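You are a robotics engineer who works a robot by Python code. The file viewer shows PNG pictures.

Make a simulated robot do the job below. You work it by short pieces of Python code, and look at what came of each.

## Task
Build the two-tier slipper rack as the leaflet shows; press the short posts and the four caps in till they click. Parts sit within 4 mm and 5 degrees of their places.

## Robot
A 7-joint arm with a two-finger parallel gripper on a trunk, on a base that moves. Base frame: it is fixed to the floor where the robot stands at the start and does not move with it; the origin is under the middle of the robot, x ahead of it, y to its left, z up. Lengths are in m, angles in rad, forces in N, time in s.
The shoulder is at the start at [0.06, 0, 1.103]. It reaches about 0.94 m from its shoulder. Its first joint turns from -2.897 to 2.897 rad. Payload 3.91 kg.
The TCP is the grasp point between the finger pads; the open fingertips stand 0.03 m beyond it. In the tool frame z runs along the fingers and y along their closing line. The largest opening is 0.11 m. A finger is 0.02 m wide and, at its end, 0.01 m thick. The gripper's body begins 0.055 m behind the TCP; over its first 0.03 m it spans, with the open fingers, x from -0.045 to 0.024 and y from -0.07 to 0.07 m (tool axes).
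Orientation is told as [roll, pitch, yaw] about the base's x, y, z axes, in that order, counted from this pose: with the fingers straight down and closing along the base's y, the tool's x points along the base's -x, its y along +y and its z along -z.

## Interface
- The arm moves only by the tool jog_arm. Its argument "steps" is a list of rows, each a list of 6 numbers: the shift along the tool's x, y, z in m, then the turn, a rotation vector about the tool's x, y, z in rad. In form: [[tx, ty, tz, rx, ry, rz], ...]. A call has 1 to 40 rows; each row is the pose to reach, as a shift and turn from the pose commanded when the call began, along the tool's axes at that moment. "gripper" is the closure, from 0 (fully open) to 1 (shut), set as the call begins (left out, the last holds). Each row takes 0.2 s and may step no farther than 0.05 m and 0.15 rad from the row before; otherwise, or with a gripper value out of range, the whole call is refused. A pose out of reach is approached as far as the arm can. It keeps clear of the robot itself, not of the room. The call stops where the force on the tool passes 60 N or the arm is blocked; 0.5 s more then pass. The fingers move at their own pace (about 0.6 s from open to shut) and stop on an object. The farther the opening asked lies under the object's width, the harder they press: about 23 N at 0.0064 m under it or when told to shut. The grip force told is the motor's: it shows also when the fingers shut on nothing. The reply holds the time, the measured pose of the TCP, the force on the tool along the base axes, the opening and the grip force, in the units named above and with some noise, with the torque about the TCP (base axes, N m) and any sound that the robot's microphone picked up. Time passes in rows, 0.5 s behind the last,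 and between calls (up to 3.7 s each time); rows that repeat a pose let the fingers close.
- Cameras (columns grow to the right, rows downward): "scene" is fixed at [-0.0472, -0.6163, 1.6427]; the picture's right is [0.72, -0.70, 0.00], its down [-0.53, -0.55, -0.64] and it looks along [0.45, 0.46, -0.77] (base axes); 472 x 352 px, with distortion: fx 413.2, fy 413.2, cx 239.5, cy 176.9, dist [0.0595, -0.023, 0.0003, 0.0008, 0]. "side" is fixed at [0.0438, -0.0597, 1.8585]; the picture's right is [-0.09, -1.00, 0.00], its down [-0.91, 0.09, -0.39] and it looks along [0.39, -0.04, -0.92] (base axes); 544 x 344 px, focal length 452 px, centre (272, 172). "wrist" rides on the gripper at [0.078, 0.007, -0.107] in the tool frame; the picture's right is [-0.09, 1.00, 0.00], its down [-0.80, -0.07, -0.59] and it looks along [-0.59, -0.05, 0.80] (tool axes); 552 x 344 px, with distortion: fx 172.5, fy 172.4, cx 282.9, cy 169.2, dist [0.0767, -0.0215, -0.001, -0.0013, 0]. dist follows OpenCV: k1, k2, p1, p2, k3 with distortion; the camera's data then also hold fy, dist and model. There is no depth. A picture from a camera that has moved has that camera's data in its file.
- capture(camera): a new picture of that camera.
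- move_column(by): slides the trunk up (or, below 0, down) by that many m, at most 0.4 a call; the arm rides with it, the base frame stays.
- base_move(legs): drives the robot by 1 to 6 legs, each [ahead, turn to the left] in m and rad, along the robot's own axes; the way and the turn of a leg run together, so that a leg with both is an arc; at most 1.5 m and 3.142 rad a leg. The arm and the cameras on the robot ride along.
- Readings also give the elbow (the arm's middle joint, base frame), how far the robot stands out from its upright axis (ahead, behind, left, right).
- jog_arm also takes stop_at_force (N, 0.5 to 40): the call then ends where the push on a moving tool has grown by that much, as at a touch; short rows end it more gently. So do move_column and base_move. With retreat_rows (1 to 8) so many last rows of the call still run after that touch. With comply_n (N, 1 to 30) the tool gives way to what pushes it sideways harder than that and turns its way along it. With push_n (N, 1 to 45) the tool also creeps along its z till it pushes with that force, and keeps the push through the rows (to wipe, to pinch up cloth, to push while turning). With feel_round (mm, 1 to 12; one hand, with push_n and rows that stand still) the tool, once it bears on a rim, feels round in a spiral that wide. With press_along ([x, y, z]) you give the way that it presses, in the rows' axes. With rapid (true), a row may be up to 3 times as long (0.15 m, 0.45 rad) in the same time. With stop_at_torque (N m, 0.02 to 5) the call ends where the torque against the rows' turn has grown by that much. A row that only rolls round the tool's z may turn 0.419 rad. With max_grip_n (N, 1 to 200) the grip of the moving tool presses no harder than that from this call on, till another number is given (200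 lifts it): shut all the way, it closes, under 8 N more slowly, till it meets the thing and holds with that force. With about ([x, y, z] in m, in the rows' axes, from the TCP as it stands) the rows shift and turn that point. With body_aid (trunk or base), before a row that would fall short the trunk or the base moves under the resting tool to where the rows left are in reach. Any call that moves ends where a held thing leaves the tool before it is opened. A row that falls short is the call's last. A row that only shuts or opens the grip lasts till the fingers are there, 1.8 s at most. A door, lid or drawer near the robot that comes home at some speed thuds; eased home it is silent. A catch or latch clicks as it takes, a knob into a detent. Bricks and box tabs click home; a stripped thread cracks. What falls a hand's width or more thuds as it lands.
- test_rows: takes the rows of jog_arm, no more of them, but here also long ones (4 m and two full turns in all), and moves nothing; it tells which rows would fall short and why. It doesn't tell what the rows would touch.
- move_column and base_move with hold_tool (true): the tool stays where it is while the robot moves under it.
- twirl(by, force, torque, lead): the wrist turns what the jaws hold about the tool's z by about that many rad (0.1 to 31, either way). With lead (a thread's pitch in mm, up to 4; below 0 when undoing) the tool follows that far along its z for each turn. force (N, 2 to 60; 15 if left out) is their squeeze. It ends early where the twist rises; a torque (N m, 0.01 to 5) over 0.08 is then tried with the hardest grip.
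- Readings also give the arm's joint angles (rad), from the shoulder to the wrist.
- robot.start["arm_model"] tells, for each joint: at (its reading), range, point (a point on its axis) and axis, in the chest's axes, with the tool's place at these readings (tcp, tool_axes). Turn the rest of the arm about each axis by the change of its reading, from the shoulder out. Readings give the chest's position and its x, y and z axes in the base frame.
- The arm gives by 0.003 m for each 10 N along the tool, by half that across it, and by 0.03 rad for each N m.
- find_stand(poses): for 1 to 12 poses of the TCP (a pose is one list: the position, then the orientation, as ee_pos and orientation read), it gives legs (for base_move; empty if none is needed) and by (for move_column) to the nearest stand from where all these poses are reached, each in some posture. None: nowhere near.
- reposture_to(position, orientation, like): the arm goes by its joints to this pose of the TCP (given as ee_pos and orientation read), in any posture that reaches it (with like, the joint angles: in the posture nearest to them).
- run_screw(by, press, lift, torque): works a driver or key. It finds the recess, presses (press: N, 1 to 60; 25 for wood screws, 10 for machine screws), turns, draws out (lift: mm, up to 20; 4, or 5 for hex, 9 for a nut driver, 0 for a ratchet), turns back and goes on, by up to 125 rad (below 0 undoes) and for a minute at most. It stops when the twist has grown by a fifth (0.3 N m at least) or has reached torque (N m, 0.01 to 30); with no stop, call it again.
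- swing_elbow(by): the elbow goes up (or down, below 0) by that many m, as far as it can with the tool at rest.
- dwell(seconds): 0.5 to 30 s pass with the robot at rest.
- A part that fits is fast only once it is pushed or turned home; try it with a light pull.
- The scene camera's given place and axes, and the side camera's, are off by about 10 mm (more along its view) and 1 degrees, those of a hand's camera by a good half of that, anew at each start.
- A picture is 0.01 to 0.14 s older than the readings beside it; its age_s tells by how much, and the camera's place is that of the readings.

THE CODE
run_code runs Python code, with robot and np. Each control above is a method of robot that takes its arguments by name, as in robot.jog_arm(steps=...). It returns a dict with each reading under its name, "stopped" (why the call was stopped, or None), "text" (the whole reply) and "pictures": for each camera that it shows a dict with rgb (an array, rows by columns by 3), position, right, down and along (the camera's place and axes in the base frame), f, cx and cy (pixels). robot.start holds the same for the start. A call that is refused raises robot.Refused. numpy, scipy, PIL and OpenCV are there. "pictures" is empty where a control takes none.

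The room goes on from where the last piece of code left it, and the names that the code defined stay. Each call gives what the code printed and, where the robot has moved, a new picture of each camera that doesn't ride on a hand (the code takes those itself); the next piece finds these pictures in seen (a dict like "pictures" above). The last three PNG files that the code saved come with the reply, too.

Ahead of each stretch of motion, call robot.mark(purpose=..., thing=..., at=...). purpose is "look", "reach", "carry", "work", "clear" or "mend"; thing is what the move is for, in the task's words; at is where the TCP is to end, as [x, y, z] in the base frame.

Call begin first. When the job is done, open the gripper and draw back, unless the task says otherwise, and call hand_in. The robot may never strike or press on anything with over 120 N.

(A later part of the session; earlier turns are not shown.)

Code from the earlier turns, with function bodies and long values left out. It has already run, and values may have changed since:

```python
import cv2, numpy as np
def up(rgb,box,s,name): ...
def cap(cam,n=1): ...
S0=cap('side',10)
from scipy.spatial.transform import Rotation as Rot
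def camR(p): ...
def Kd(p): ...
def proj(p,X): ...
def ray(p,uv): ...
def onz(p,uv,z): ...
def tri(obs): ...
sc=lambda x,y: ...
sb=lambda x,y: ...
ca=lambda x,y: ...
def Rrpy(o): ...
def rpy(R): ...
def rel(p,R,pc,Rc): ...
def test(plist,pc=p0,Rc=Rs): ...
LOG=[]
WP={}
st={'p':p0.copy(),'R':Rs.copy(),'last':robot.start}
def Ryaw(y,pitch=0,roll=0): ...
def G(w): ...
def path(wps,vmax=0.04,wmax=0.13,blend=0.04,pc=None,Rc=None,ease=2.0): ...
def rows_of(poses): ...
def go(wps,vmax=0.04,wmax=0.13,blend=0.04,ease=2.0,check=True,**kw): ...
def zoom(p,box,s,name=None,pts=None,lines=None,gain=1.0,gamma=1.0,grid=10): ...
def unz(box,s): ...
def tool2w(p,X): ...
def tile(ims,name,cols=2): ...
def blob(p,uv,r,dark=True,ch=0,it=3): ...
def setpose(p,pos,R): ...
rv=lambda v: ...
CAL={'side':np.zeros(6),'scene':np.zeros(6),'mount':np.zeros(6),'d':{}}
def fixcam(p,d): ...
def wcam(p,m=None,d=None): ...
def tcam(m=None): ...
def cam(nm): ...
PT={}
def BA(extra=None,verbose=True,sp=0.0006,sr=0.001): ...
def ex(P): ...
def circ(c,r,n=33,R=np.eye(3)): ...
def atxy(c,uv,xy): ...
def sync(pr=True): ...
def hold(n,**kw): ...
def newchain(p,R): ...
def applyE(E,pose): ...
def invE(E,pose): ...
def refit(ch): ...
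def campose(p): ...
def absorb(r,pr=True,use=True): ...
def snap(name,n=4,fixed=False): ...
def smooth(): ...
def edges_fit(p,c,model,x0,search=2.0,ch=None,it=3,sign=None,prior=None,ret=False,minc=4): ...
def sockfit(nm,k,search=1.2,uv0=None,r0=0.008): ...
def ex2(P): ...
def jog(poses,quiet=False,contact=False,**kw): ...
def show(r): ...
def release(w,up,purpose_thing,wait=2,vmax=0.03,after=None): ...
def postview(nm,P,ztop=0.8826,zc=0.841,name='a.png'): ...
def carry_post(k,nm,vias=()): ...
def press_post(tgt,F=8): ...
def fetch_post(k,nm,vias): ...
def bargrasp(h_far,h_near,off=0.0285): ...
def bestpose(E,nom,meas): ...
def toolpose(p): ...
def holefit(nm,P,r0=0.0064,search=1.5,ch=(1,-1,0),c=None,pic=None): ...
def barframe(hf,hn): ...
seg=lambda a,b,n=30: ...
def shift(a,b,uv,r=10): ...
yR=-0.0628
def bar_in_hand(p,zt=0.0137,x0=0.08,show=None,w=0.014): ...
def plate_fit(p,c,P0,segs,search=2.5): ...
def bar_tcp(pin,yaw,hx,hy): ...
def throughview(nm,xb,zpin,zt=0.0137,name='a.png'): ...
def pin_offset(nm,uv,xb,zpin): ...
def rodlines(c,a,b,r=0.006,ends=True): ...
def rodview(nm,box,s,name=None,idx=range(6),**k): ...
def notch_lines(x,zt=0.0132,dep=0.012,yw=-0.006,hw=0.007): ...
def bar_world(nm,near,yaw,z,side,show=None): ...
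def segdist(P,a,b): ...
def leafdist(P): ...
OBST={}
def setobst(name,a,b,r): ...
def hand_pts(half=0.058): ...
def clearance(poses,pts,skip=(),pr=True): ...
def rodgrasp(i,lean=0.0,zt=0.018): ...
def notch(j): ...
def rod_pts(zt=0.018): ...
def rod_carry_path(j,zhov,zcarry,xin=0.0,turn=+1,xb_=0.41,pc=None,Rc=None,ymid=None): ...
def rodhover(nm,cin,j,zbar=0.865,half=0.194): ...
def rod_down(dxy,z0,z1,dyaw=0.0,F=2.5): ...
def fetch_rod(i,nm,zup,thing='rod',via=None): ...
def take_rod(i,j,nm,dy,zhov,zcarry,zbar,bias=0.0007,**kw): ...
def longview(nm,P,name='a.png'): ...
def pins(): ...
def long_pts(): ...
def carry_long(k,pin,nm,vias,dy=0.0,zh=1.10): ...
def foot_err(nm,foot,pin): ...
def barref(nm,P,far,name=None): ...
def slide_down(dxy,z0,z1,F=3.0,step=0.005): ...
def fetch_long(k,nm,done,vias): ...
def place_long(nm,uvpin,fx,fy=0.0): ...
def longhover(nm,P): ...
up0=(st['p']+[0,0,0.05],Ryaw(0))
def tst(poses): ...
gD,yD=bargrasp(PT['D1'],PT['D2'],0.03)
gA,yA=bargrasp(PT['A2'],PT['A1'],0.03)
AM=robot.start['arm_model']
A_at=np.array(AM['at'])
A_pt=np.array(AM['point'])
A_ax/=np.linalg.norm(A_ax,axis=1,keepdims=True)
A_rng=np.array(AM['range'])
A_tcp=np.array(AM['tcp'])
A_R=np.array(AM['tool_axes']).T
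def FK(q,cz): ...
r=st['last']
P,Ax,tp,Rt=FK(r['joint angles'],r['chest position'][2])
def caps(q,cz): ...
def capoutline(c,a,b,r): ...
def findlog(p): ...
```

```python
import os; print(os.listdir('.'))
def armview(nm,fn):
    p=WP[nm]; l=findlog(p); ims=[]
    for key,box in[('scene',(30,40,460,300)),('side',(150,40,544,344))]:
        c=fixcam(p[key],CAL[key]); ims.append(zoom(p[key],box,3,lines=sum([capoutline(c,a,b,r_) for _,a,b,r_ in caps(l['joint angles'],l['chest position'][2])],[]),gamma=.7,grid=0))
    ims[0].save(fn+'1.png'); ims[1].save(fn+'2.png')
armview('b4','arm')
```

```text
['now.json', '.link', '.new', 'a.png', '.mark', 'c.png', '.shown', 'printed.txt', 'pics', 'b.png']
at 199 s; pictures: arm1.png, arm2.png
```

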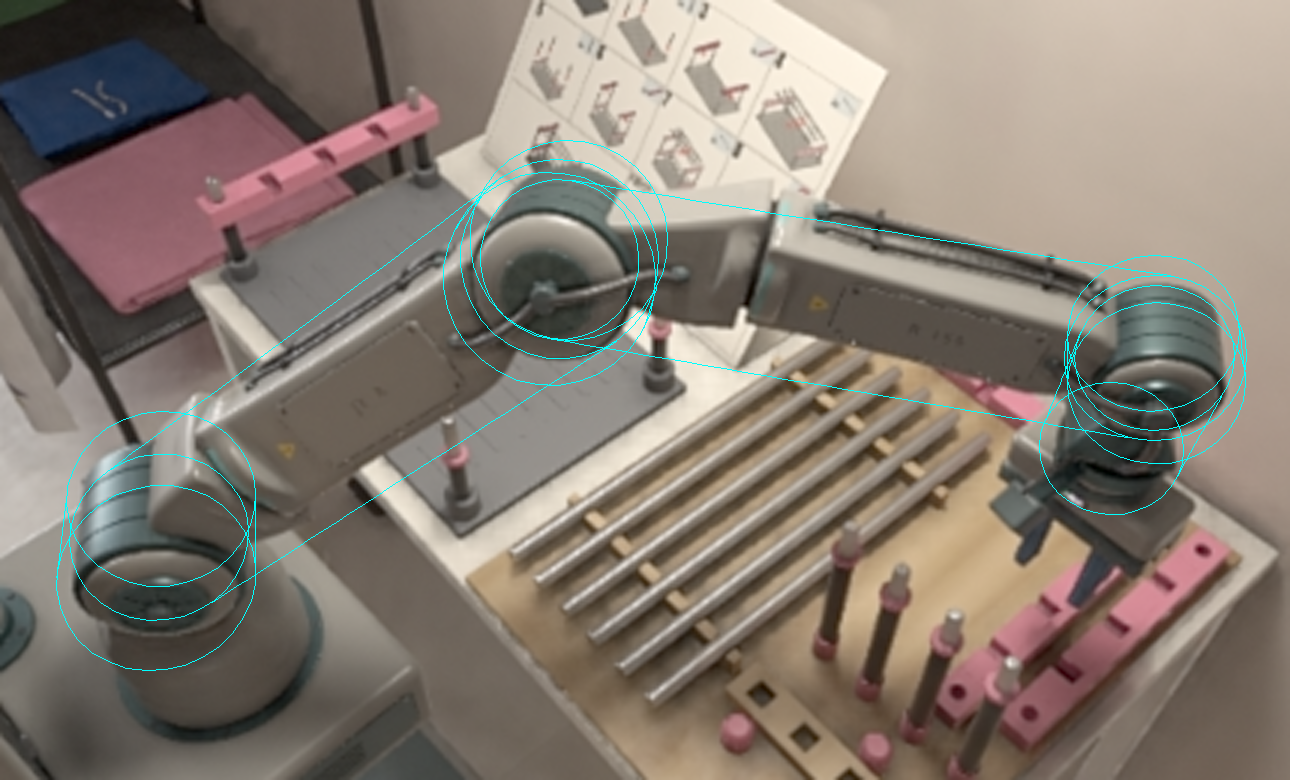

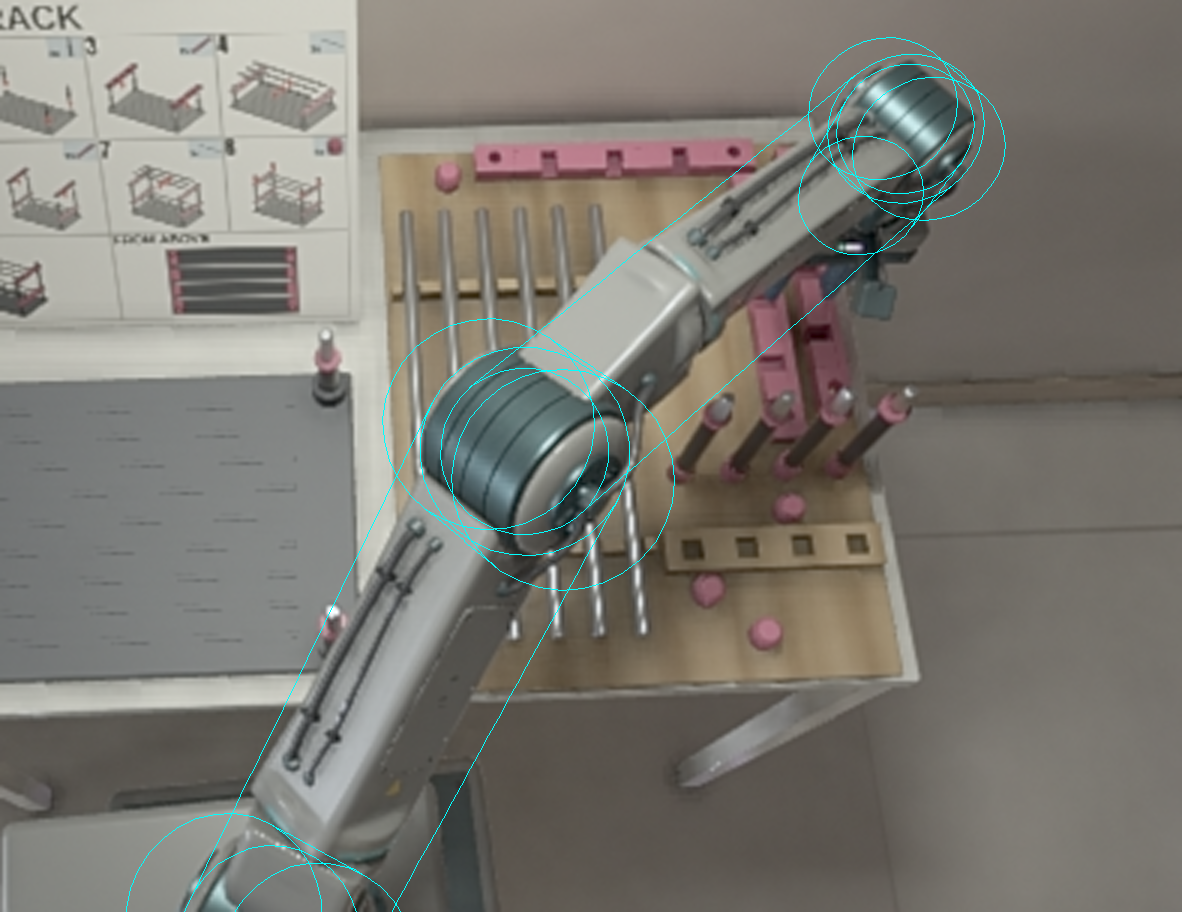

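```python
def caps(q,cz):
    P,Ax,tp,Rt=FK(q,cz)
    return [('shoulder',P[1]-Ax[1]*0.025,P[1]+Ax[1]*0.025,0.06),('upper',P[1],P[3],0.052),('elbow',P[3]-Ax[3]*0.025,P[3]+Ax[3]*0.025,0.055),('fore',P[3],P[5],0.045),('wrist',P[5]-Ax[5]*0.015,P[5]+Ax[5]*0.015,0.042),('hand',P[5],tp-Rt[:,2]*0.12,0.042)]
def IK(q,cz,p,R,q3=None,it=40):
    q=np.array(q,float)
    if q3 is not None: q[2]=q3
    for _ in range(it):
        P,Ax,tp,Rt=FK(q,cz); e=np.r_[p-tp,0.3*Rot.from_matrix(R@Rt.T).as_rotvec()]
        if np.linalg.norm(e)<1e-5: break
        J=np.vstack([np.cross(Ax,tp-P).T,0.3*Ax.T])
        if q3 is not None: J[:,2]=0
        dq=J.T@np.linalg.solve(J@J.T+1e-4*np.eye(6),e); q+=dq*min(1,0.3/np.abs(dq).max()); q=np.clip(q,A_rng[:,0],A_rng[:,1])
    return q,np.linalg.norm(e)
def armclear(q,cz,skip=('robot',)):
    best=(9,None,None)
    for nm,a,b,r_ in caps(q,cz):
        Pp=np.linspace(a,b,14)
        for k,(c_,d_,rr) in OBST.items():
            if k in skip: continue
            d=segdist(Pp,c_,d_).min()-rr-r_
            if d<best[0]: best=(round(float(d),3),nm,k)
        d=leafdist(Pp).min()-r_
        if d<best[0]: best=(round(float(d),3),nm,'leaflet')
    return best
def simarm(poses,q=None,cz=None,pr=True):
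    q=st['last']['joint angles'] if q is None else q; cz=st['last']['chest position'][2] if cz is None else cz; best=(9,); em=0
    for i,(p,R) in enumerate(poses):
        q,e=IK(q,cz,p,R); em=max(em,e); c_=armclear(q,cz)
        if c_[0]<best[0]: best=(*c_,i)
    if pr: print('arm',best,'ik err',round(em,4),'q end',q.round(2),'elbow',FK(q,cz)[0][3].round(3))
    return best,q
for k,P in pins().items(): setobst('k'+k,[*P,.765],[*P,1.028],.011)
# how well does least-motion IK foretell the posture?
ps=path([([0.465,-0.19,1.09],Ryaw(0)),([*PT['l4'][:2],1.005],None),([*PT['l4'][:2],.94],None)],pc=np.array([0.497,-0.075,1.087]),Rc=Ryaw(0))
simarm(ps,[-0.145,0.157,-0.368,1.415,0.056,1.58,-0.216],0.8817); print('was [0.668, 0.641, -0.562, 1.183, 0.328, 1.405, -1.189]')
def barpose(g_,y_,pitch):
    R=Ryaw(y_,pitch); return np.array([*g_,0.7755])-R@[0,0,0.024],R
OB0=dict(OBST); setobst('upR',[.258,-.059,1.017],[.514,-.0755,1.017],.017)
keys={'D':barpose(gD,yD,0),'D-.2':barpose(gD,yD,-.2),'A-.2':barpose(gA,yA,-.2),'A-.35':barpose(gA,yA,-.35),'cap1':(np.array([*PT['cap1'][:2],0.80]),Ryaw(0))}
for nm,(p,R) in keys.items():
    for cz in(0.88,1.0,1.08,1.14):
        out=[]
        for q3 in(-0.6,-0.3,0,0.3,0.6):
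            q,e=IK([0.5,1.0,q3,0.9,0,1.3,-0.6+rpy(R)[2]*-1],cz,p,R,q3,80); out.append((armclear(q,cz)[0],round(q[3],2)) if e<1e-3 else None)
        print(nm,cz,out)
OBST.pop('upR')
```

```text
arm (0.051, 'upper', 'kNR', 14) ik err 0.0 q end [ 0.67  0.64 -0.57  1.18  0.34  1.41 -1.2 ] elbow [ 0.247 -0.173  1.167]
was [0.668, 0.641, -0.562, 1.183, 0.328, 1.405, -1.189]
D 0.88 [(0.024, np.float64(0.76)), (0.034, np.float64(0.76)), (0.047, np.float64(0.76)), (0.06, np.float64(0.76)), (0.075, np.float64(0.76))]
D 1.0 [(0.014, np.float64(0.86)), (0.029, np.float64(0.86)), (0.043, np.float64(0.86)), (0.057, np.float64(0.86)), (0.067, np.float64(0.86))]
D 1.08 [(0.047, np.float64(0.83)), (0.061, np.float64(0.83)), (0.073, np.float64(0.83)), (0.082, np.float64(0.83)), (0.088, np.float64(0.83))]
D 1.14 [(0.08, np.float64(0.74)), (0.092, np.float64(0.74)), (0.101, np.float64(0.74)), (0.108, np.float64(0.74)), (0.112, np.float64(0.74))]
D-.2 0.88 [(0.009, np.float64(1.02)), (0.027, np.float64(1.02)), (0.047, np.float64(1.02)), (0.066, np.float64(1.02)), (0.085, np.float64(1.02))]
D-.2 1.0 [(0.021, np.float64(1.1)), (0.04, np.float64(1.1)), (0.058, np.float64(1.1)), (0.072, np.float64(1.1)), (0.084, np.float64(1.1))]
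D-.2 1.08 [(0.058, np.float64(1.06)), (0.076, np.float64(1.06)), (0.089, np.float64(1.06)), (0.099, np.float64(1.06)), (0.107, np.float64(1.06))]
D-.2 1.14 [(0.092, np.float64(1.0)), (0.108, np.float64(1.0)), (0.119, np.float64(1.0)), (0.128, np.float64(1.0)), (0.133, np.float64(1.0))]
A-.2 0.88 [(-0.058, np.float64(0.69)), (-0.046, np.float64(0.69)), (-0.032, np.float64(0.69)), (-0.018, np.float64(0.69)), (-0.005, np.float64(0.69))]
A-.2 1.0 [(-0.036, np.float64(0.79)), (-0.029, np.float64(0.79)), (-0.021, np.float64(0.79)), (-0.013, np.float64(0.8)), (-0.005, np.float64(0.8))]
A-.2 1.08 [(0.013, np.float64(0.75)), (0.02, np.float64(0.75)), (0.027, np.float64(0.75)), (0.03, np.float64(0.75)), (0.031, np.float64(0.75))]
A-.2 1.14 [(0.03, np.float64(0.65)), (0.051, np.float64(0.65)), (0.057, np.float64(0.65)), (0.059, np.float64(0.65)), (0.059, np.float64(0.65))]
A-.35 0.88 [(-0.067, np.float64(0.81)), (-0.053, np.float64(0.81)), (-0.04, np.float64(0.81)), (-0.024, np.float64(0.81)), (-0.008, np.float64(0.81))]
A-.35 1.0 [(-0.027, np.float64(0.89)), (-0.024, np.float64(0.89)), (-0.019, np.float64(0.89)), (-0.013, np.float64(0.89)), (-0.006, np.float64(0.89))]
A-.35 1.08 [(0.018, np.float64(0.84)), (0.025, np.float64(0.84)), (0.029, np.float64(0.84)), (0.032, np.float64(0.84)), (0.032, np.float64(0.84))]
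A-.35 1.14 [(0.034, np.float64(0.74)), (0.052, np.float64(0.74)), (0.061, np.float64(0.74)), (0.062, np.float64(0.74)), (0.061, np.float64(0.74))]
cap1 0.88 [(-0.032, np.float64(1.0)), (-0.054, np.float64(1.0)), (-0.06, np.float64(1.0)), (-0.04, np.float64(1.0)), (-0.019, np.float64(1.0))]
cap1 1.0 [(0.002, np.float64(1.08)), (0.001, np.float64(1.08)), (0.002, np.float64(1.08)), (0.003, np.float64(1.08)), (0.006, np.float64(1.08))]
cap1 1.08 [(0.029, np.float64(1.05)), (0.027, np.float64(1.05)), (0.026, np.float64(1.05)), (0.026, np.float64(1.05)), (0.026, np.float64(1.05))]
cap1 1.14 [(0.029, np.float64(0.99)), (0.027, np.float64(0.99)), (0.026, np.float64(0.99)), (0.026, np.float64(0.99)), (0.026, np.float64(0.99))]
at 199 s; pictures: none, as the robot has not moved
```

```python
zoom(S0,(425,140,544,200),10,'a.png',gamma=.5)
zoom(WP['w1'],(100,100,250,160),9,'b.png',gamma=.6)
S=cam('S0'); print('skirting foot',onz(S,[(470,178),(540,175)],0.0))
print('w1',onz(cam('w1'),[(152,126),(215,125)],0.0))
```

```text
skirting foot [[ 0.6889 -1.0084 -0.    ]
 [ 0.673  -1.3214  0.    ]]
w1 [[ 0.6817 -1.3792  0.    ]
 [ 0.7069 -0.9132  0.    ]]
at 199 s; pictures: a.png, b.png
```

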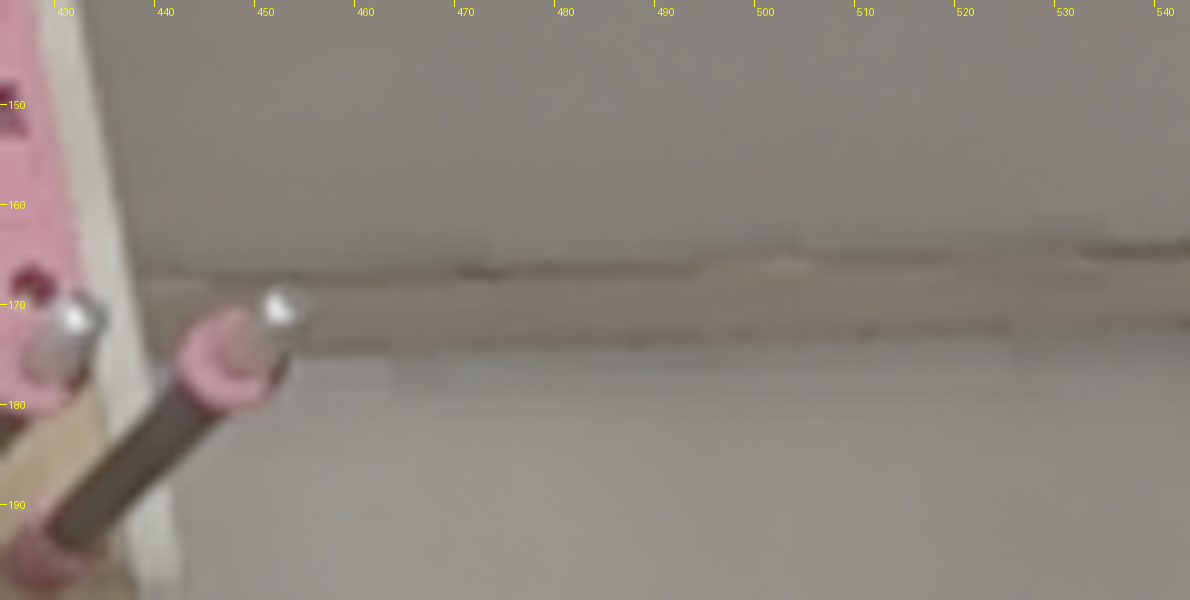

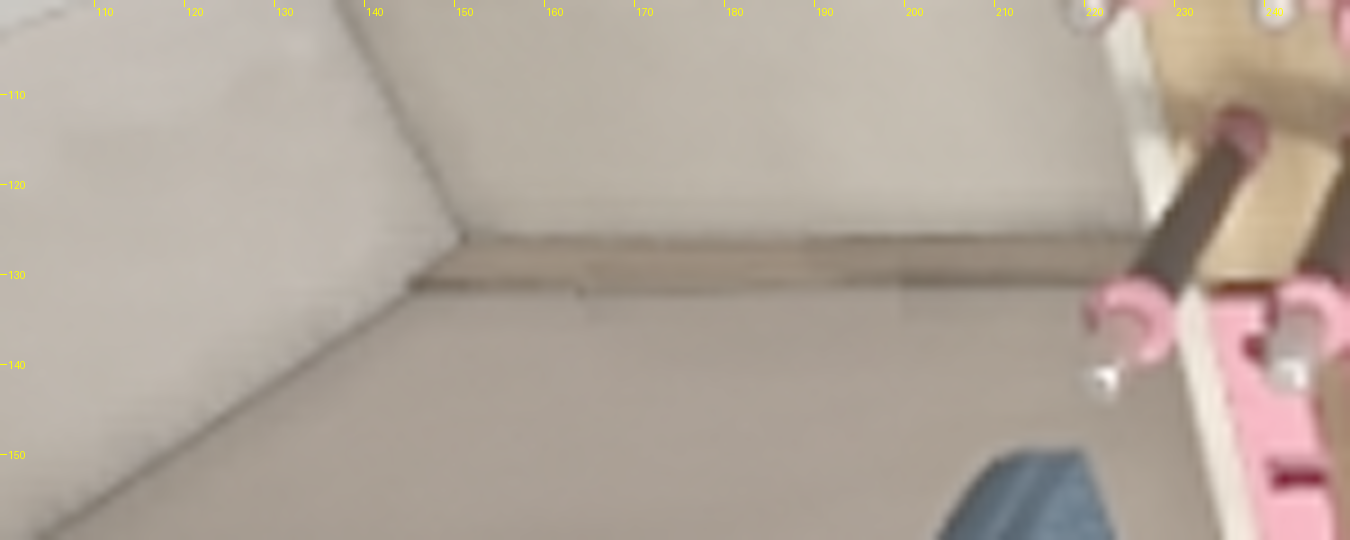

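```python
tc=tcam()
def onx(c,uv,x):
    v=ray(c,uv); return c['position']+v*((x-c['position'][0])/v[:,0])[:,None]
print('rail corners',onx(tc,[(157,221),(124,266),(411,207),(445,251)],0.024))
print('housing',onx(tc,[(131,273),(80,340),(437,258),(505,340)],0.022))
ims=[]; print([ (k,toolpose(WP[k])[0].round(2).tolist()) for k in['w0','w1','w2','b4','l4g','g4']])
def wallline(c,x0,z): 
    ys=np.linspace(-1.3,-0.6,30); return proj(c,np.c_[x0+(ys+0.33)*0.0635,ys,np.full(30,z)])
for nm,box in[('w0',(150,150,215,180)),('w1',(160,112,225,142)),('b4',(100,100,225,135)),('l4g',(130,110,260,145))]:
    c=cam(nm); ims.append(zoom(WP[nm],box,1500//(box[2]-box[0]),lines=[wallline(c,0.75,0),wallline(c,0.762,0.08)],gamma=.6,grid=5))
tile(ims[:2],'a.png',1); tile(ims[2:],'b.png',1)
```

```text
rail corners [[ 0.024  -0.0523 -0.0556]
 [ 0.024  -0.0526 -0.0738]
 [ 0.024   0.0533 -0.056 ]
 [ 0.024   0.0532 -0.0737]]
housing [[ 0.022  -0.0503 -0.0753]
 [ 0.022  -0.0525 -0.0919]
 [ 0.022   0.0509 -0.0748]
 [ 0.022   0.0534 -0.0939]]
[('w0', [0.03, -0.31, 1.11]), ('w1', [0.3, -0.35, 1.17]), ('w2', [0.3, -0.35, 0.95]), ('b4', [0.51, -0.46, 0.89]), ('l4g', [0.39, -0.49, 0.94]), ('g4', [0.32, -0.49, 0.87])]
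at 199 s; pictures: a.png, b.png
```

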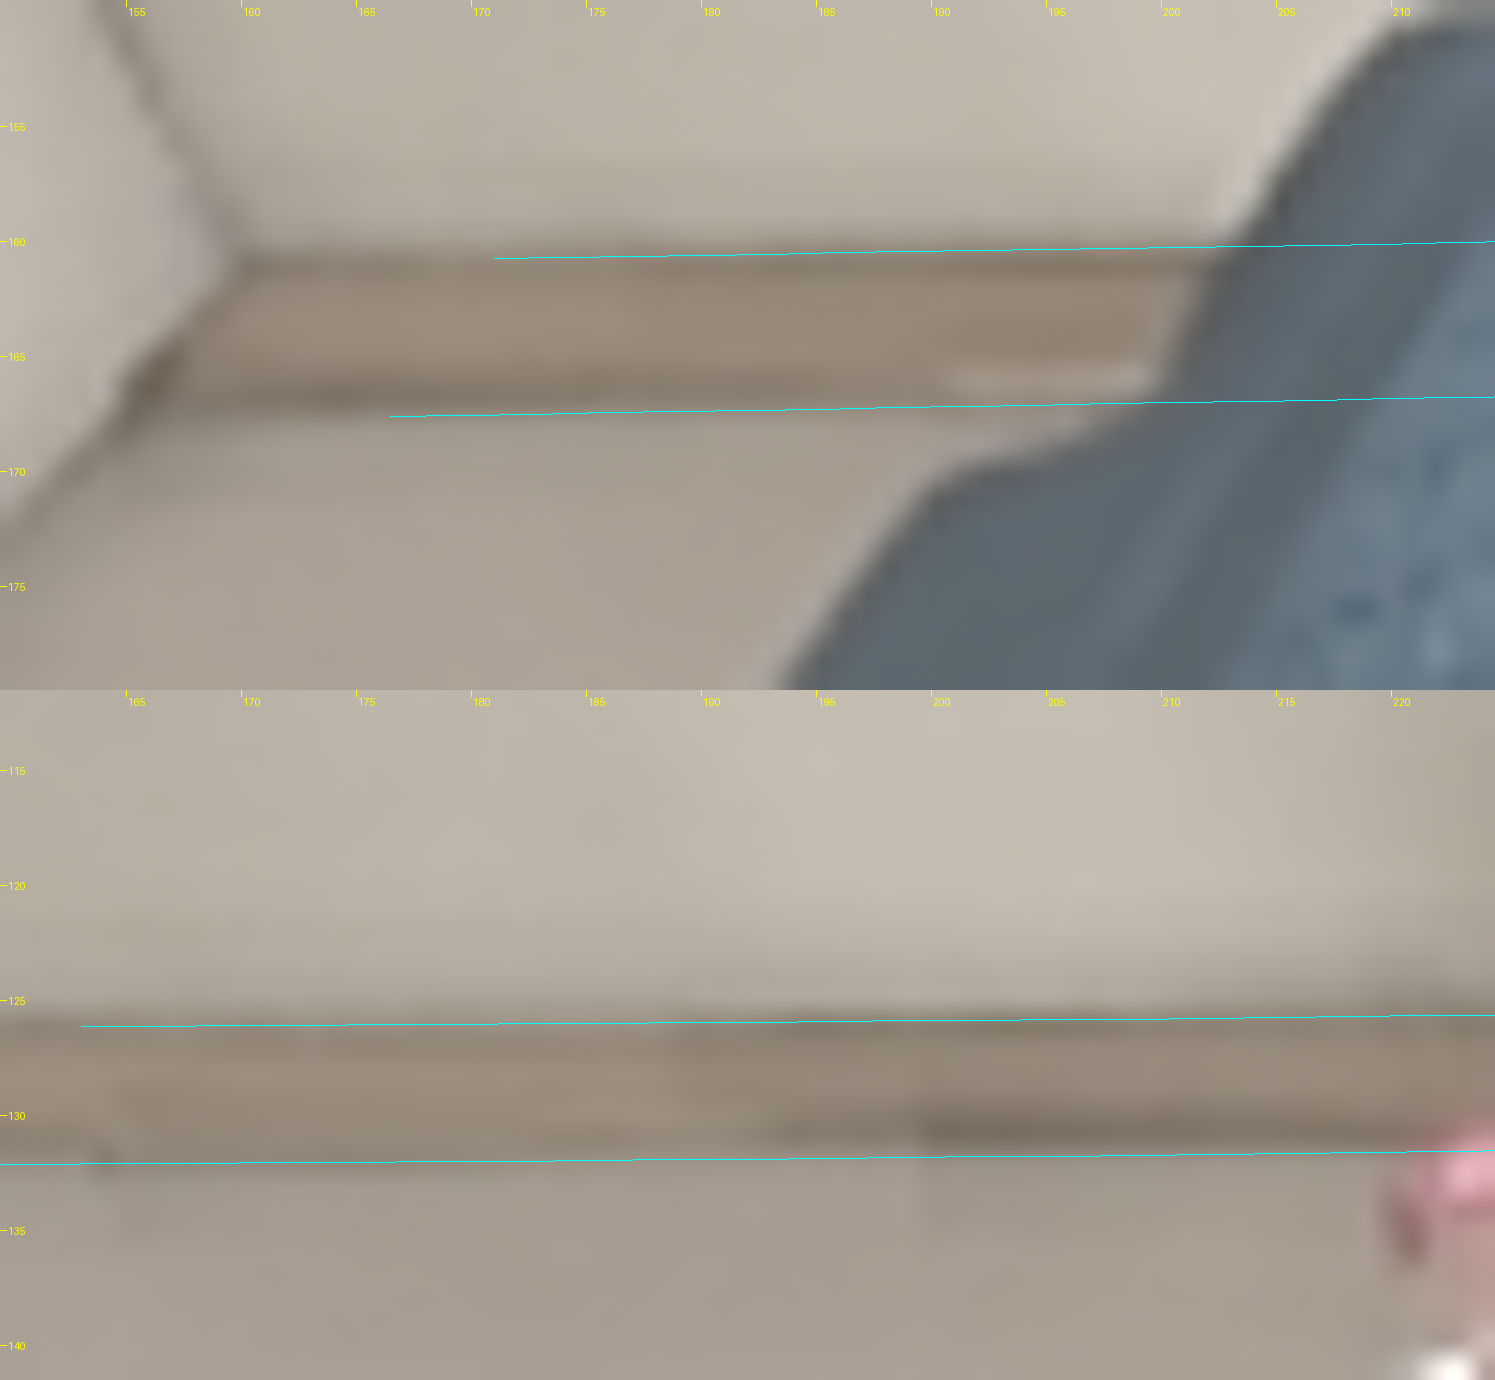

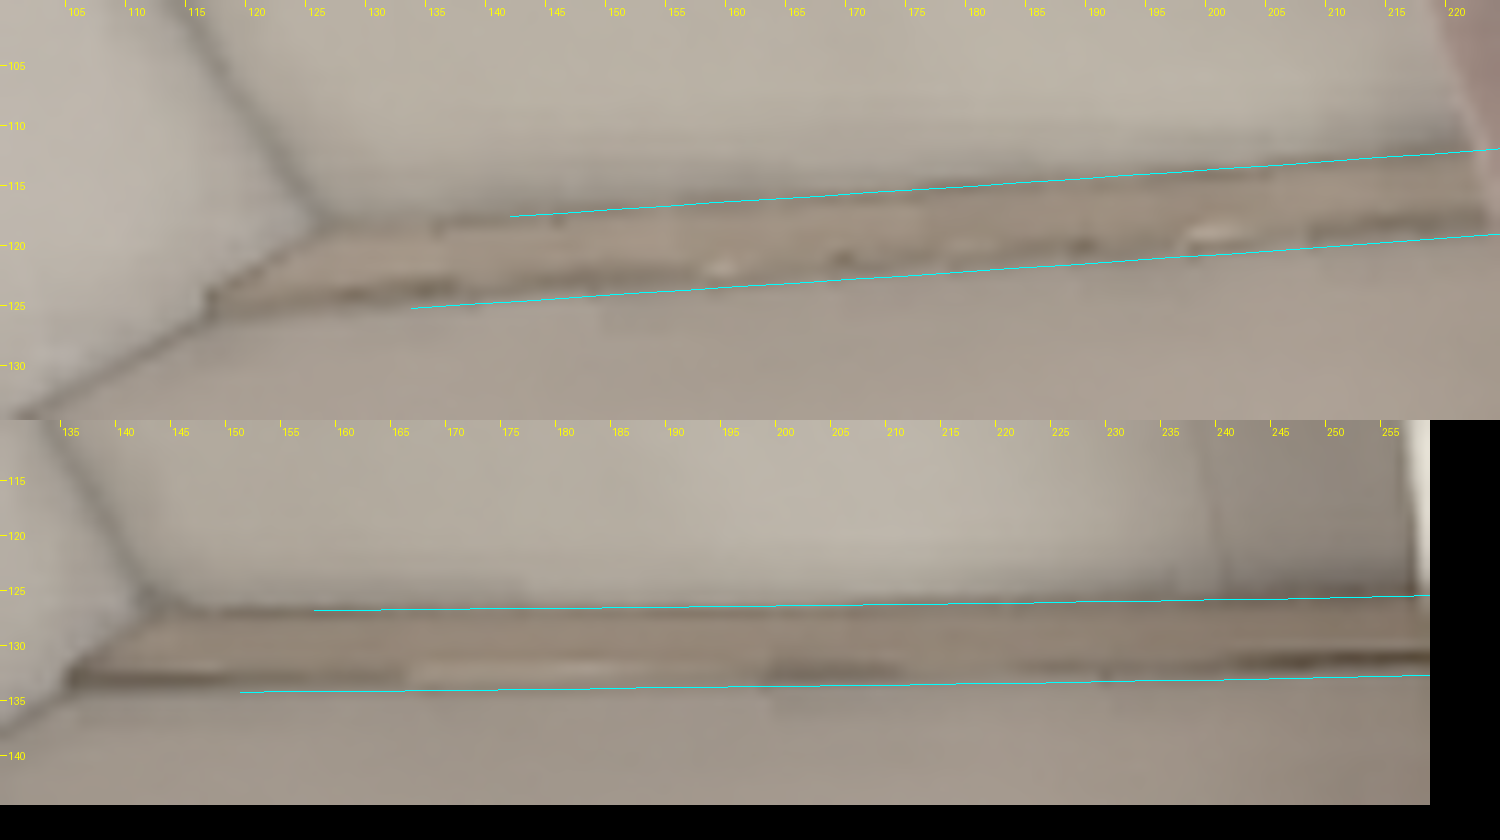

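```python
def walldist(P): return ((0.761+(P[:,1]+0.33)*0.0635)-P[:,0])
def hand_pts(half=0.054):
    P=[[x,y,z] for x in(-.045,-.01,.024) for y in np.linspace(-half,half,5) for z in(-.055,-.075,-.10)]
    P+=[[x,y,z] for x in(.06,.085,.102) for y in(-.012,.02) for z in(-.10,-.13)]
    P+=[[x,y,z] for x in(-.01,.01) for y in(-.025,.025) for z in(.03,0,-.03)]
    P+=[[.048*np.cos(a),.048*np.sin(a),z] for a in np.arange(0,6.28,.78) for z in(-.13,-.17,-.21)]
    return np.array(P)
_cl=clearance
def clearance(poses,pts,skip=(),pr=True):
    o=_cl(poses,pts,skip,False); w=[walldist(pts@R.T+p).min() for p,R in poses]
    if min(w)<0.06: o['wall']=(round(float(min(w)),3),int(np.argmin(w)))
    if pr: print('clearance',len(poses),o)
    return o
def bar_pts(hx=0.08): return np.array([[x,y,z] for x in np.linspace(hx+.018,hx-.238,14) for y in(-.014,.014) for z in(.0137,.034)])
def Agrasp(g_,y_,lean=0.12):
    ax=np.array([np.cos(y_),np.sin(y_),0]); R=rv(ax*lean)@Ryaw(y_)
    return np.array([*g_,0.7715+0.004])-R@[0,0,0.026],R
pA,RA=Agrasp(gA,yA); print(pA,RA[:,2],rpy(RA))
V=np.array([0.44,-0.29,1.06]); RV=Ryaw(-0.7)
p1=st['p']+[0,0,0.045]
ps1=path([(p1+[0.03,-0.06,0.005],None),(V,RV)],pc=p1,Rc=st['R'],ease=2.5); b,qV=simarm(ps1); clearance(ps1,hand_pts())
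q=qV
for cz in np.linspace(0.8815,1.1315,11): q,e=IK(q,cz,V,RV)
print('after trunk',q.round(2),armclear(q,cz))
ps2=path([(pA-RA[:,2]*0.15,RA),(pA-RA[:,2]*0.085,None),(pA,None)],pc=V,Rc=RV); simarm(ps2,q,1.1315); clearance(ps2,hand_pts())
```

```text
[ 0.6981 -0.3253  0.8013] [ 0.1194 -0.008  -0.9928] [ 0.12    0.     -1.6378]
arm (0.099, 'upper', 'kNR', 9) ik err 0.0 q end [ 0.34  0.26 -0.41  1.37  0.1   1.53 -0.04] elbow [ 0.177 -0.057  1.241]
clearance 10 {'kNR': (0.018, 1)}
after trunk [ 0.36  0.44 -0.36  1.87  0.2   0.87 -0.12] (0.175, 'shoulder', 'kNR')
arm (0.058, 'upper', 'kNR', 12) ik err 0.0 q end [ 0.34  1.41 -0.42  0.77  0.57  0.93  0.92] elbow [ 0.415 -0.14   1.157]
clearance 13 {'wall': (0.016, 12)}
at 199 s; pictures: none, as the robot has not moved
```

```python
release(0.044,0.045,'long post'); snap('a_l4',fixed=True)
robot.mark(purpose='reach',thing='side bar',at=list(pA))
p1=st['p'].copy()
go([(p1+[0.03,-0.06,0.008],None),(V,RV)],ease=2.5)
def column(by,hold_tool=False):
    r=robot.move_column(by=by,hold_tool=hold_tool); show(r); st['last']=r; LOG.append((None,{k:v for k,v in r.items() if k!='pictures'}))
    newchain(r['ee_pos'],Rrpy(r['orientation'])); absorb(r); return r
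r=column(0.25,True)
ps=path([(pA-RA[:,2]*0.15,RA),(pA-RA[:,2]*0.088,None)],ease=3,blend=0.03)
full=ps+path([(pA,None)],pc=ps[-1][0],Rc=RA); b,_=simarm(full); o=clearance(full,hand_pts()); t=tst(full); print(t)
assert b[0]>0.035 and 'every' in t
jog(ps); b=snap('b6',fixed=True); print(armclear(st['last']['joint angles'],st['last']['chest position'][2]))
c=cam('b6'); ls=[]; M={}
for k in ['A1','A2']:
    x,rms,uv=holefit('b6',PT[k],ch=(1,0,0),search=2.5); print(k,x,round(rms,2),uv,PT[k]); ls.append(proj(c,circ([x[0],x[1],PT[k][2]],x[2]))); M[k]=np.array([x[0],x[1],PT[k][2]])
print(bargrasp(M['A2'],M['A1'],0.03),gA,yA,toolpose(b)[0]-st['p'],rpy(toolpose(b)[1]))
zoom(b,(150,0,420,225),5,'a.png',lines=ls)
```

```text
t 200.8 pos [0.2765, -0.0605, 1.0841] ori [-0.001, -0.002, 0.001] F [0.4, -0.2, -1.4] T [-0.01, -0.02, -0.03] w 0.0438 g 0.0
   q [0.124, -0.435, -0.087, 1.977, -0.037, 1.597, -0.206] elbow [-0.0668, 0.011, 1.2418] chest z 0.8815 []
   est [ 0.2777 -0.06    1.084 ] [-0.0003 -0.0005 -0.0003] ee- [-1.  -0.5 -0. ] cam- [ 0.4 -0.5  0.3] rot [-1.  -3.   2.1]
t 203.3 pos [0.4409, -0.2899, 1.0596] ori [0.001, 0.004, -0.701] F [-0.6, -0.1, 0.5] T [-0.01, 0.0, 0.0] w 0.0438 g 0.0
   q [0.337, 0.257, -0.407, 1.37, 0.103, 1.538, -0.035] elbow [0.1792, -0.0569, 1.2404] chest z 0.8816 []
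   est [ 0.44   -0.2899  1.0598] [ 0.0004  0.0005 -0.7   ] ee- [ 0.9  0.1 -0.4] cam- [ 0.3 -0.2  1.2] rot [ 3.6  2.  -0.8]
t 207.3 pos [0.4401, -0.289, 1.0592] ori [0.001, 0.003, -0.697] F [0.2, 0.2, 0.0] T [0.0, 0.0, -0.04] w 0.0438 g 0.0
   q [0.361, 0.435, -0.363, 1.862, 0.197, 0.881, -0.12] elbow [0.233, -0.0824, 1.4598] chest z 1.1298 []
   est [ 0.4401 -0.2891  1.0594] [ 0.0013  0.0031 -0.6982] ee- [0. 0. 0.] cam- [ 0.  -0.2  0.3] rot [ 0.2 -0.1 -1.2]
arm (0.057, 'upper', 'kNR', 16) ik err 0.0 q end [ 0.34  1.41 -0.42  0.77  0.57  0.93  0.92] elbow [ 0.414 -0.14   1.156]
clearance 17 {'wall': (0.016, 16)}
every row is in reach
t 210.1 pos [0.6873, -0.3255, 0.8898] ori [0.122, -0.001, -1.633] F [-0.3, 1.1, 0.7] T [-0.02, -0.01, 0.0] w 0.0438 g 0.1
   q [0.314, 1.208, -0.419, 0.941, 0.534, 0.972, 0.89] elbow [0.4086, -0.1261, 1.2341] chest z 1.1297 []
   est [ 0.6878 -0.3252  0.8895] [ 0.1214 -0.0014 -1.6364] ee- [-0.3 -0.9  1.1] cam- [ 0.7 -1.5  1.6] rot [-1.9 -1.6  4.1]
(0.097, 'upper', 'kNR')
A1 [ 0.705  -0.2463  0.0067] 0.12 [274.7249  39.2136] [ 0.7066 -0.2457  0.7852]
A2 [ 0.6897 -0.4656  0.0063] 0.06 [289.026  199.0146] [ 0.6918 -0.4653  0.7852]
(array([ 0.6994, -0.326 ]), np.float64(-1.6401358879622865)) [ 0.7012 -0.3255] -1.6377544143840241 [ 0.     -0.0003  0.0003] [ 0.1217 -0.0018 -1.6337]
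at 210 s; pictures: scene, side, a.png
```

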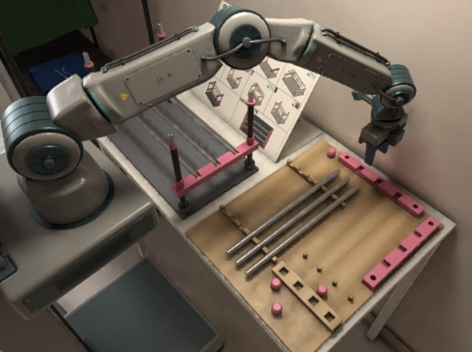

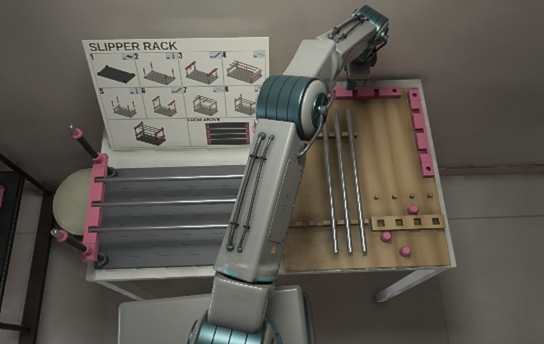

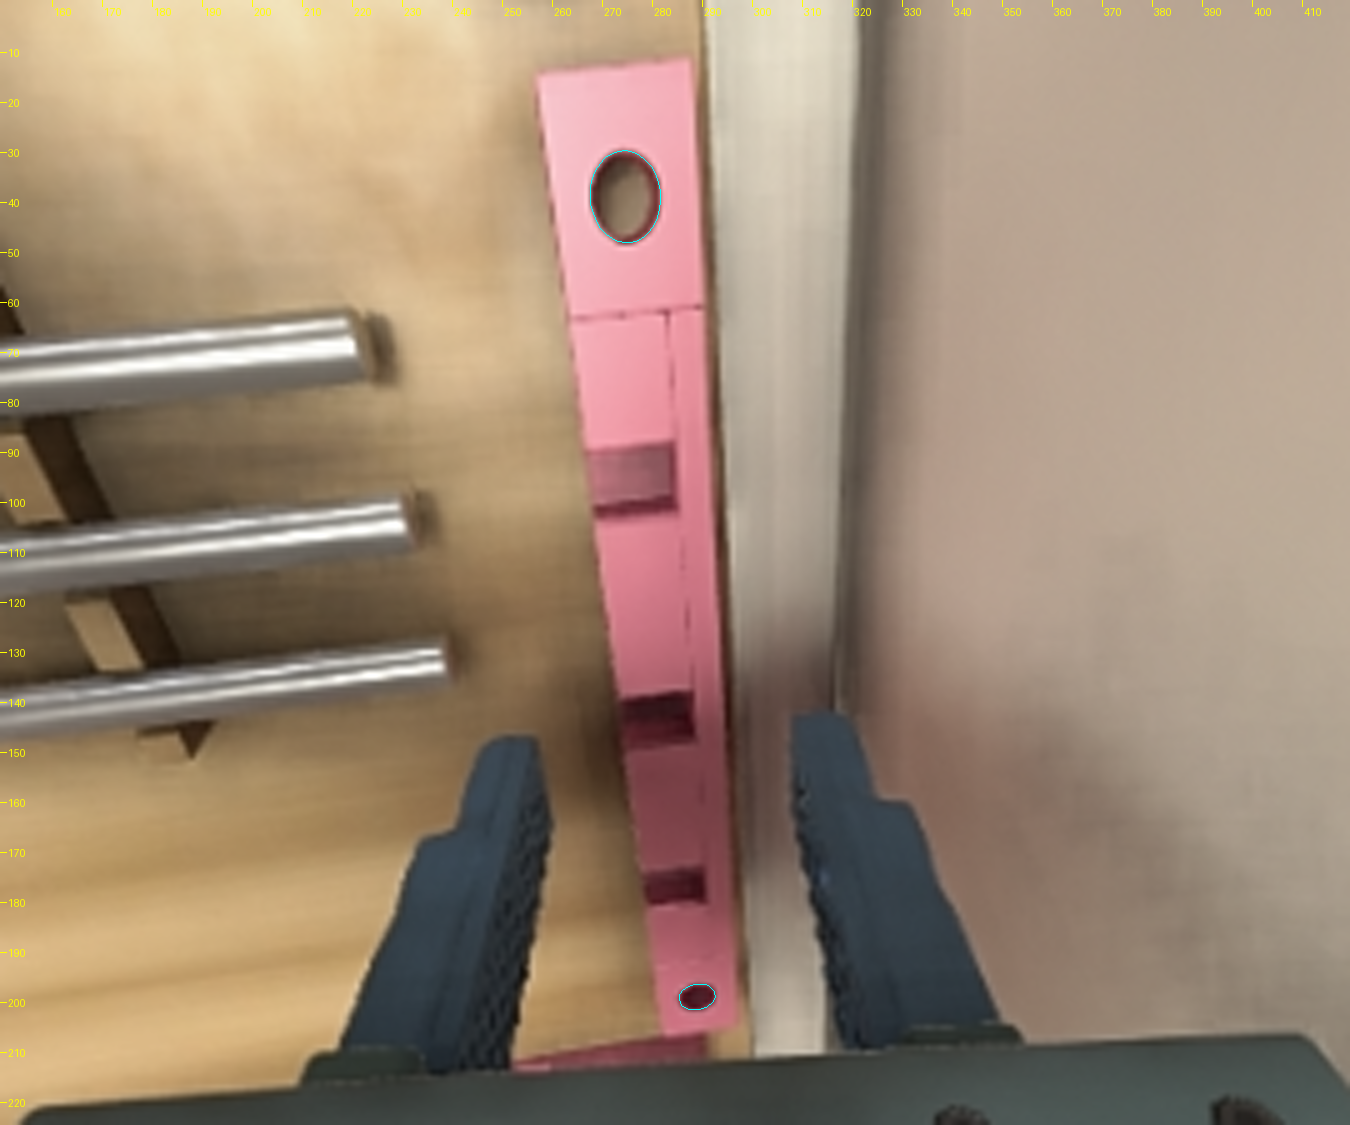

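```python
pA,RA=Agrasp(np.array([0.6994,-0.3258]),-1.6425)
r=go([(pA,RA)],vmax=0.018,ease=2.5)
assert r['stopped'] is None and np.linalg.norm(r['wrist_force'])<3
r=hold(1,gripper=1.0,contact=True)
b=snap('b7',fixed=True); xb,rms=bar_in_hand(b,zt=0.0140,x0=0.080,show='b.png'); print('bar in hand',xb,rms,toolpose(b)[0])
print(armclear(st['last']['joint angles'],st['last']['chest position'][2]))
```

```text
t 212.1 pos [0.6967, -0.3257, 0.8026] ori [0.122, -0.002, -1.643] F [-0.4, -0.2, 1.0] T [0.02, 0.01, -0.02] w 0.0437 g 0.0
   q [0.34, 1.398, -0.396, 0.792, 0.546, 0.918, 0.925] elbow [0.4138, -0.139, 1.162] chest z 1.1297 []
   est [ 0.6963 -0.3258  0.8016] [ 0.1203 -0.0006 -1.6426] ee- [ 0.4 -0.1  1.3] cam- [-0.8 -0.9 -0. ] rot [-1.7 -0.8 -0.1]
t 212.9 pos [0.6966, -0.3257, 0.8028] ori [0.122, -0.002, -1.643] F [-0.6, 0.4, 1.6] T [0.02, 0.01, 0.04] w 0.0287 g 23.1
   q [0.34, 1.398, -0.396, 0.792, 0.546, 0.918, 0.925] elbow [0.4145, -0.1406, 1.1594] chest z 1.1297 ['mean force: [0.09, 0.23, 0.51]']
   est [ 0.6963 -0.3258  0.8016] [ 0.1203 -0.0006 -1.6426] ee- [0.3 0.1 1.2] cam- [-0.8 -0.7 -0.1] rot [-0.9 -0.3 -0.1]
bar in hand [ 0.0804  0.0003 -0.0068  0.0139  0.0054] 0.34128812714968837 [ 0.6962 -0.3261  0.8018]
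(0.059, 'upper', 'kNR')
at 213 s; pictures: scene, side, b.png
```

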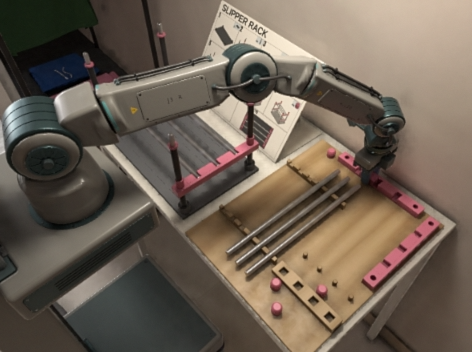

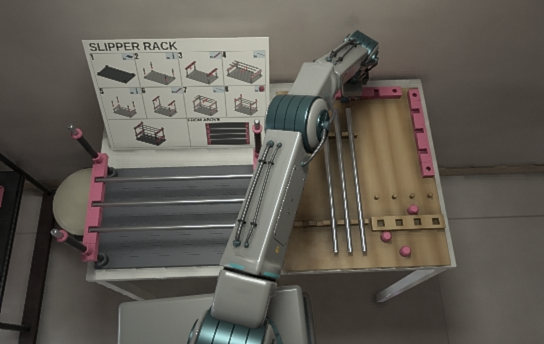

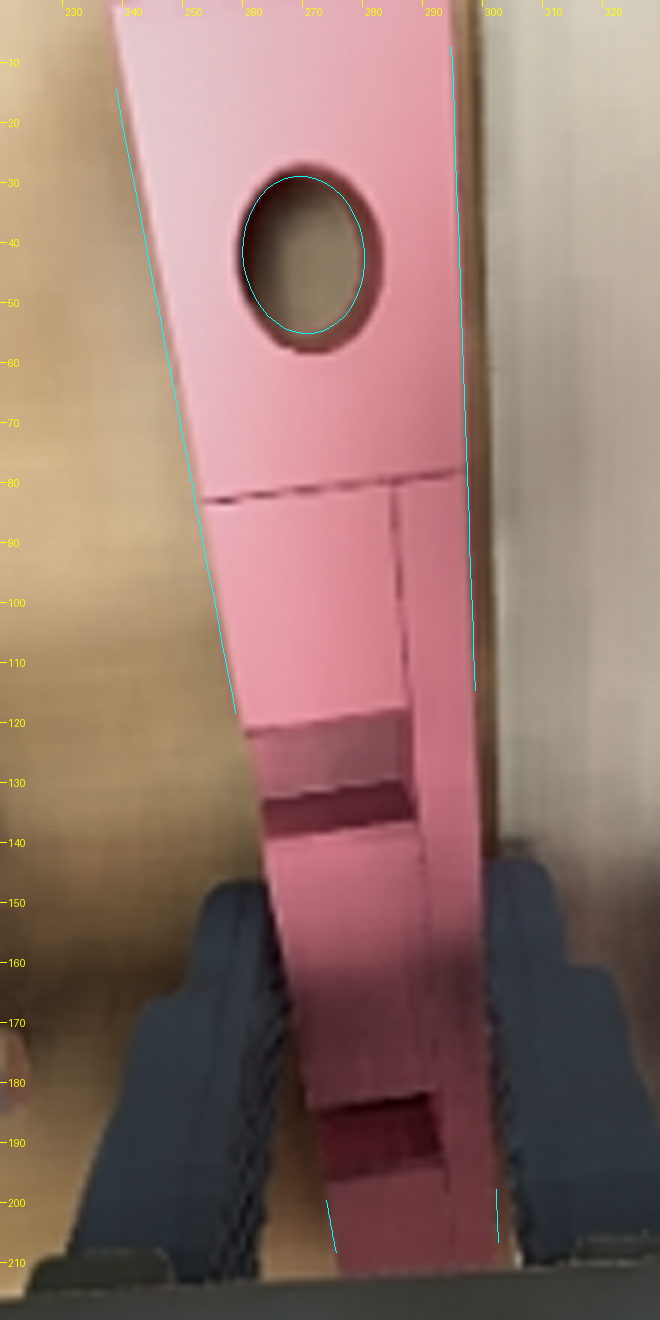

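```python
def Rlean(y_,lean): return rv(np.array([np.cos(y_),np.sin(y_),0])*lean)@Ryaw(y_)
p=st['p'].copy(); robot.mark(purpose='carry',thing='side bar',at=[0.381,0.312,1.042])
ps=path([(p-RA[:,2]*0.06,None),([0.59,-0.32,1.0],None),([0.50,-0.24,1.13],Rlean(-1.25,.12)),([0.40,0.08,1.13],Rlean(-0.35,.12)),([0.372,0.225,1.125],Rlean(yR,.12))],vmax=0.038,wmax=0.12,blend=[0.03,0.05,0.06,0.06],ease=3)
b_,_=simarm(ps); o=clearance(ps,bar_pts()); clearance(ps,hand_pts()); t=tst(ps); print(t)
assert b_[0]>0.035 and 'every' in t and min(v[0] for v in o.values())>0.025
jog(ps); m=snap('m3',fixed=True); c=cam('m3'); ls=[]
for k in['NL','FL']:
    P=pins()[k]; ls+=[proj(c,circ([*P,z],r_)) for z,r_ in[(1.0355,.0035),(1.0065,.0105),(0.865,.010)]]
zoom(m,(220,0,440,220),6,'a.png',lines=ls)
```

```text
arm (0.062, 'upper', 'kNR', 0) ik err 0.0 q end [-0.47  0.07  0.1   2.13  0.12  0.87  0.57] elbow [0.116 0.033 1.506]
clearance 27 {'kFR': (0.056, 18), 'wall': (0.047, 0)}
clearance 27 {'wall': (0.018, 0)}
every row is in reach
t 218.8 pos [0.3722, 0.2252, 1.1251] ori [0.12, 0.001, -0.067] F [0.2, 0.2, -1.6] T [-0.05, 0.0, -0.01] w 0.0283 g 23.0
   q [-0.466, 0.077, 0.115, 2.135, 0.113, 0.862, 0.576] elbow [0.1221, 0.0328, 1.5061] chest z 1.1322 []
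   est [0.3724 0.2251 1.1252] [ 0.1201  0.0002 -0.0636] ee- [0.2 0.2 0.1] cam- [ 0.4 -0.6  0.6] rot [-1.   0.7 -4.3]
at 219 s; pictures: scene, side, a.png
```

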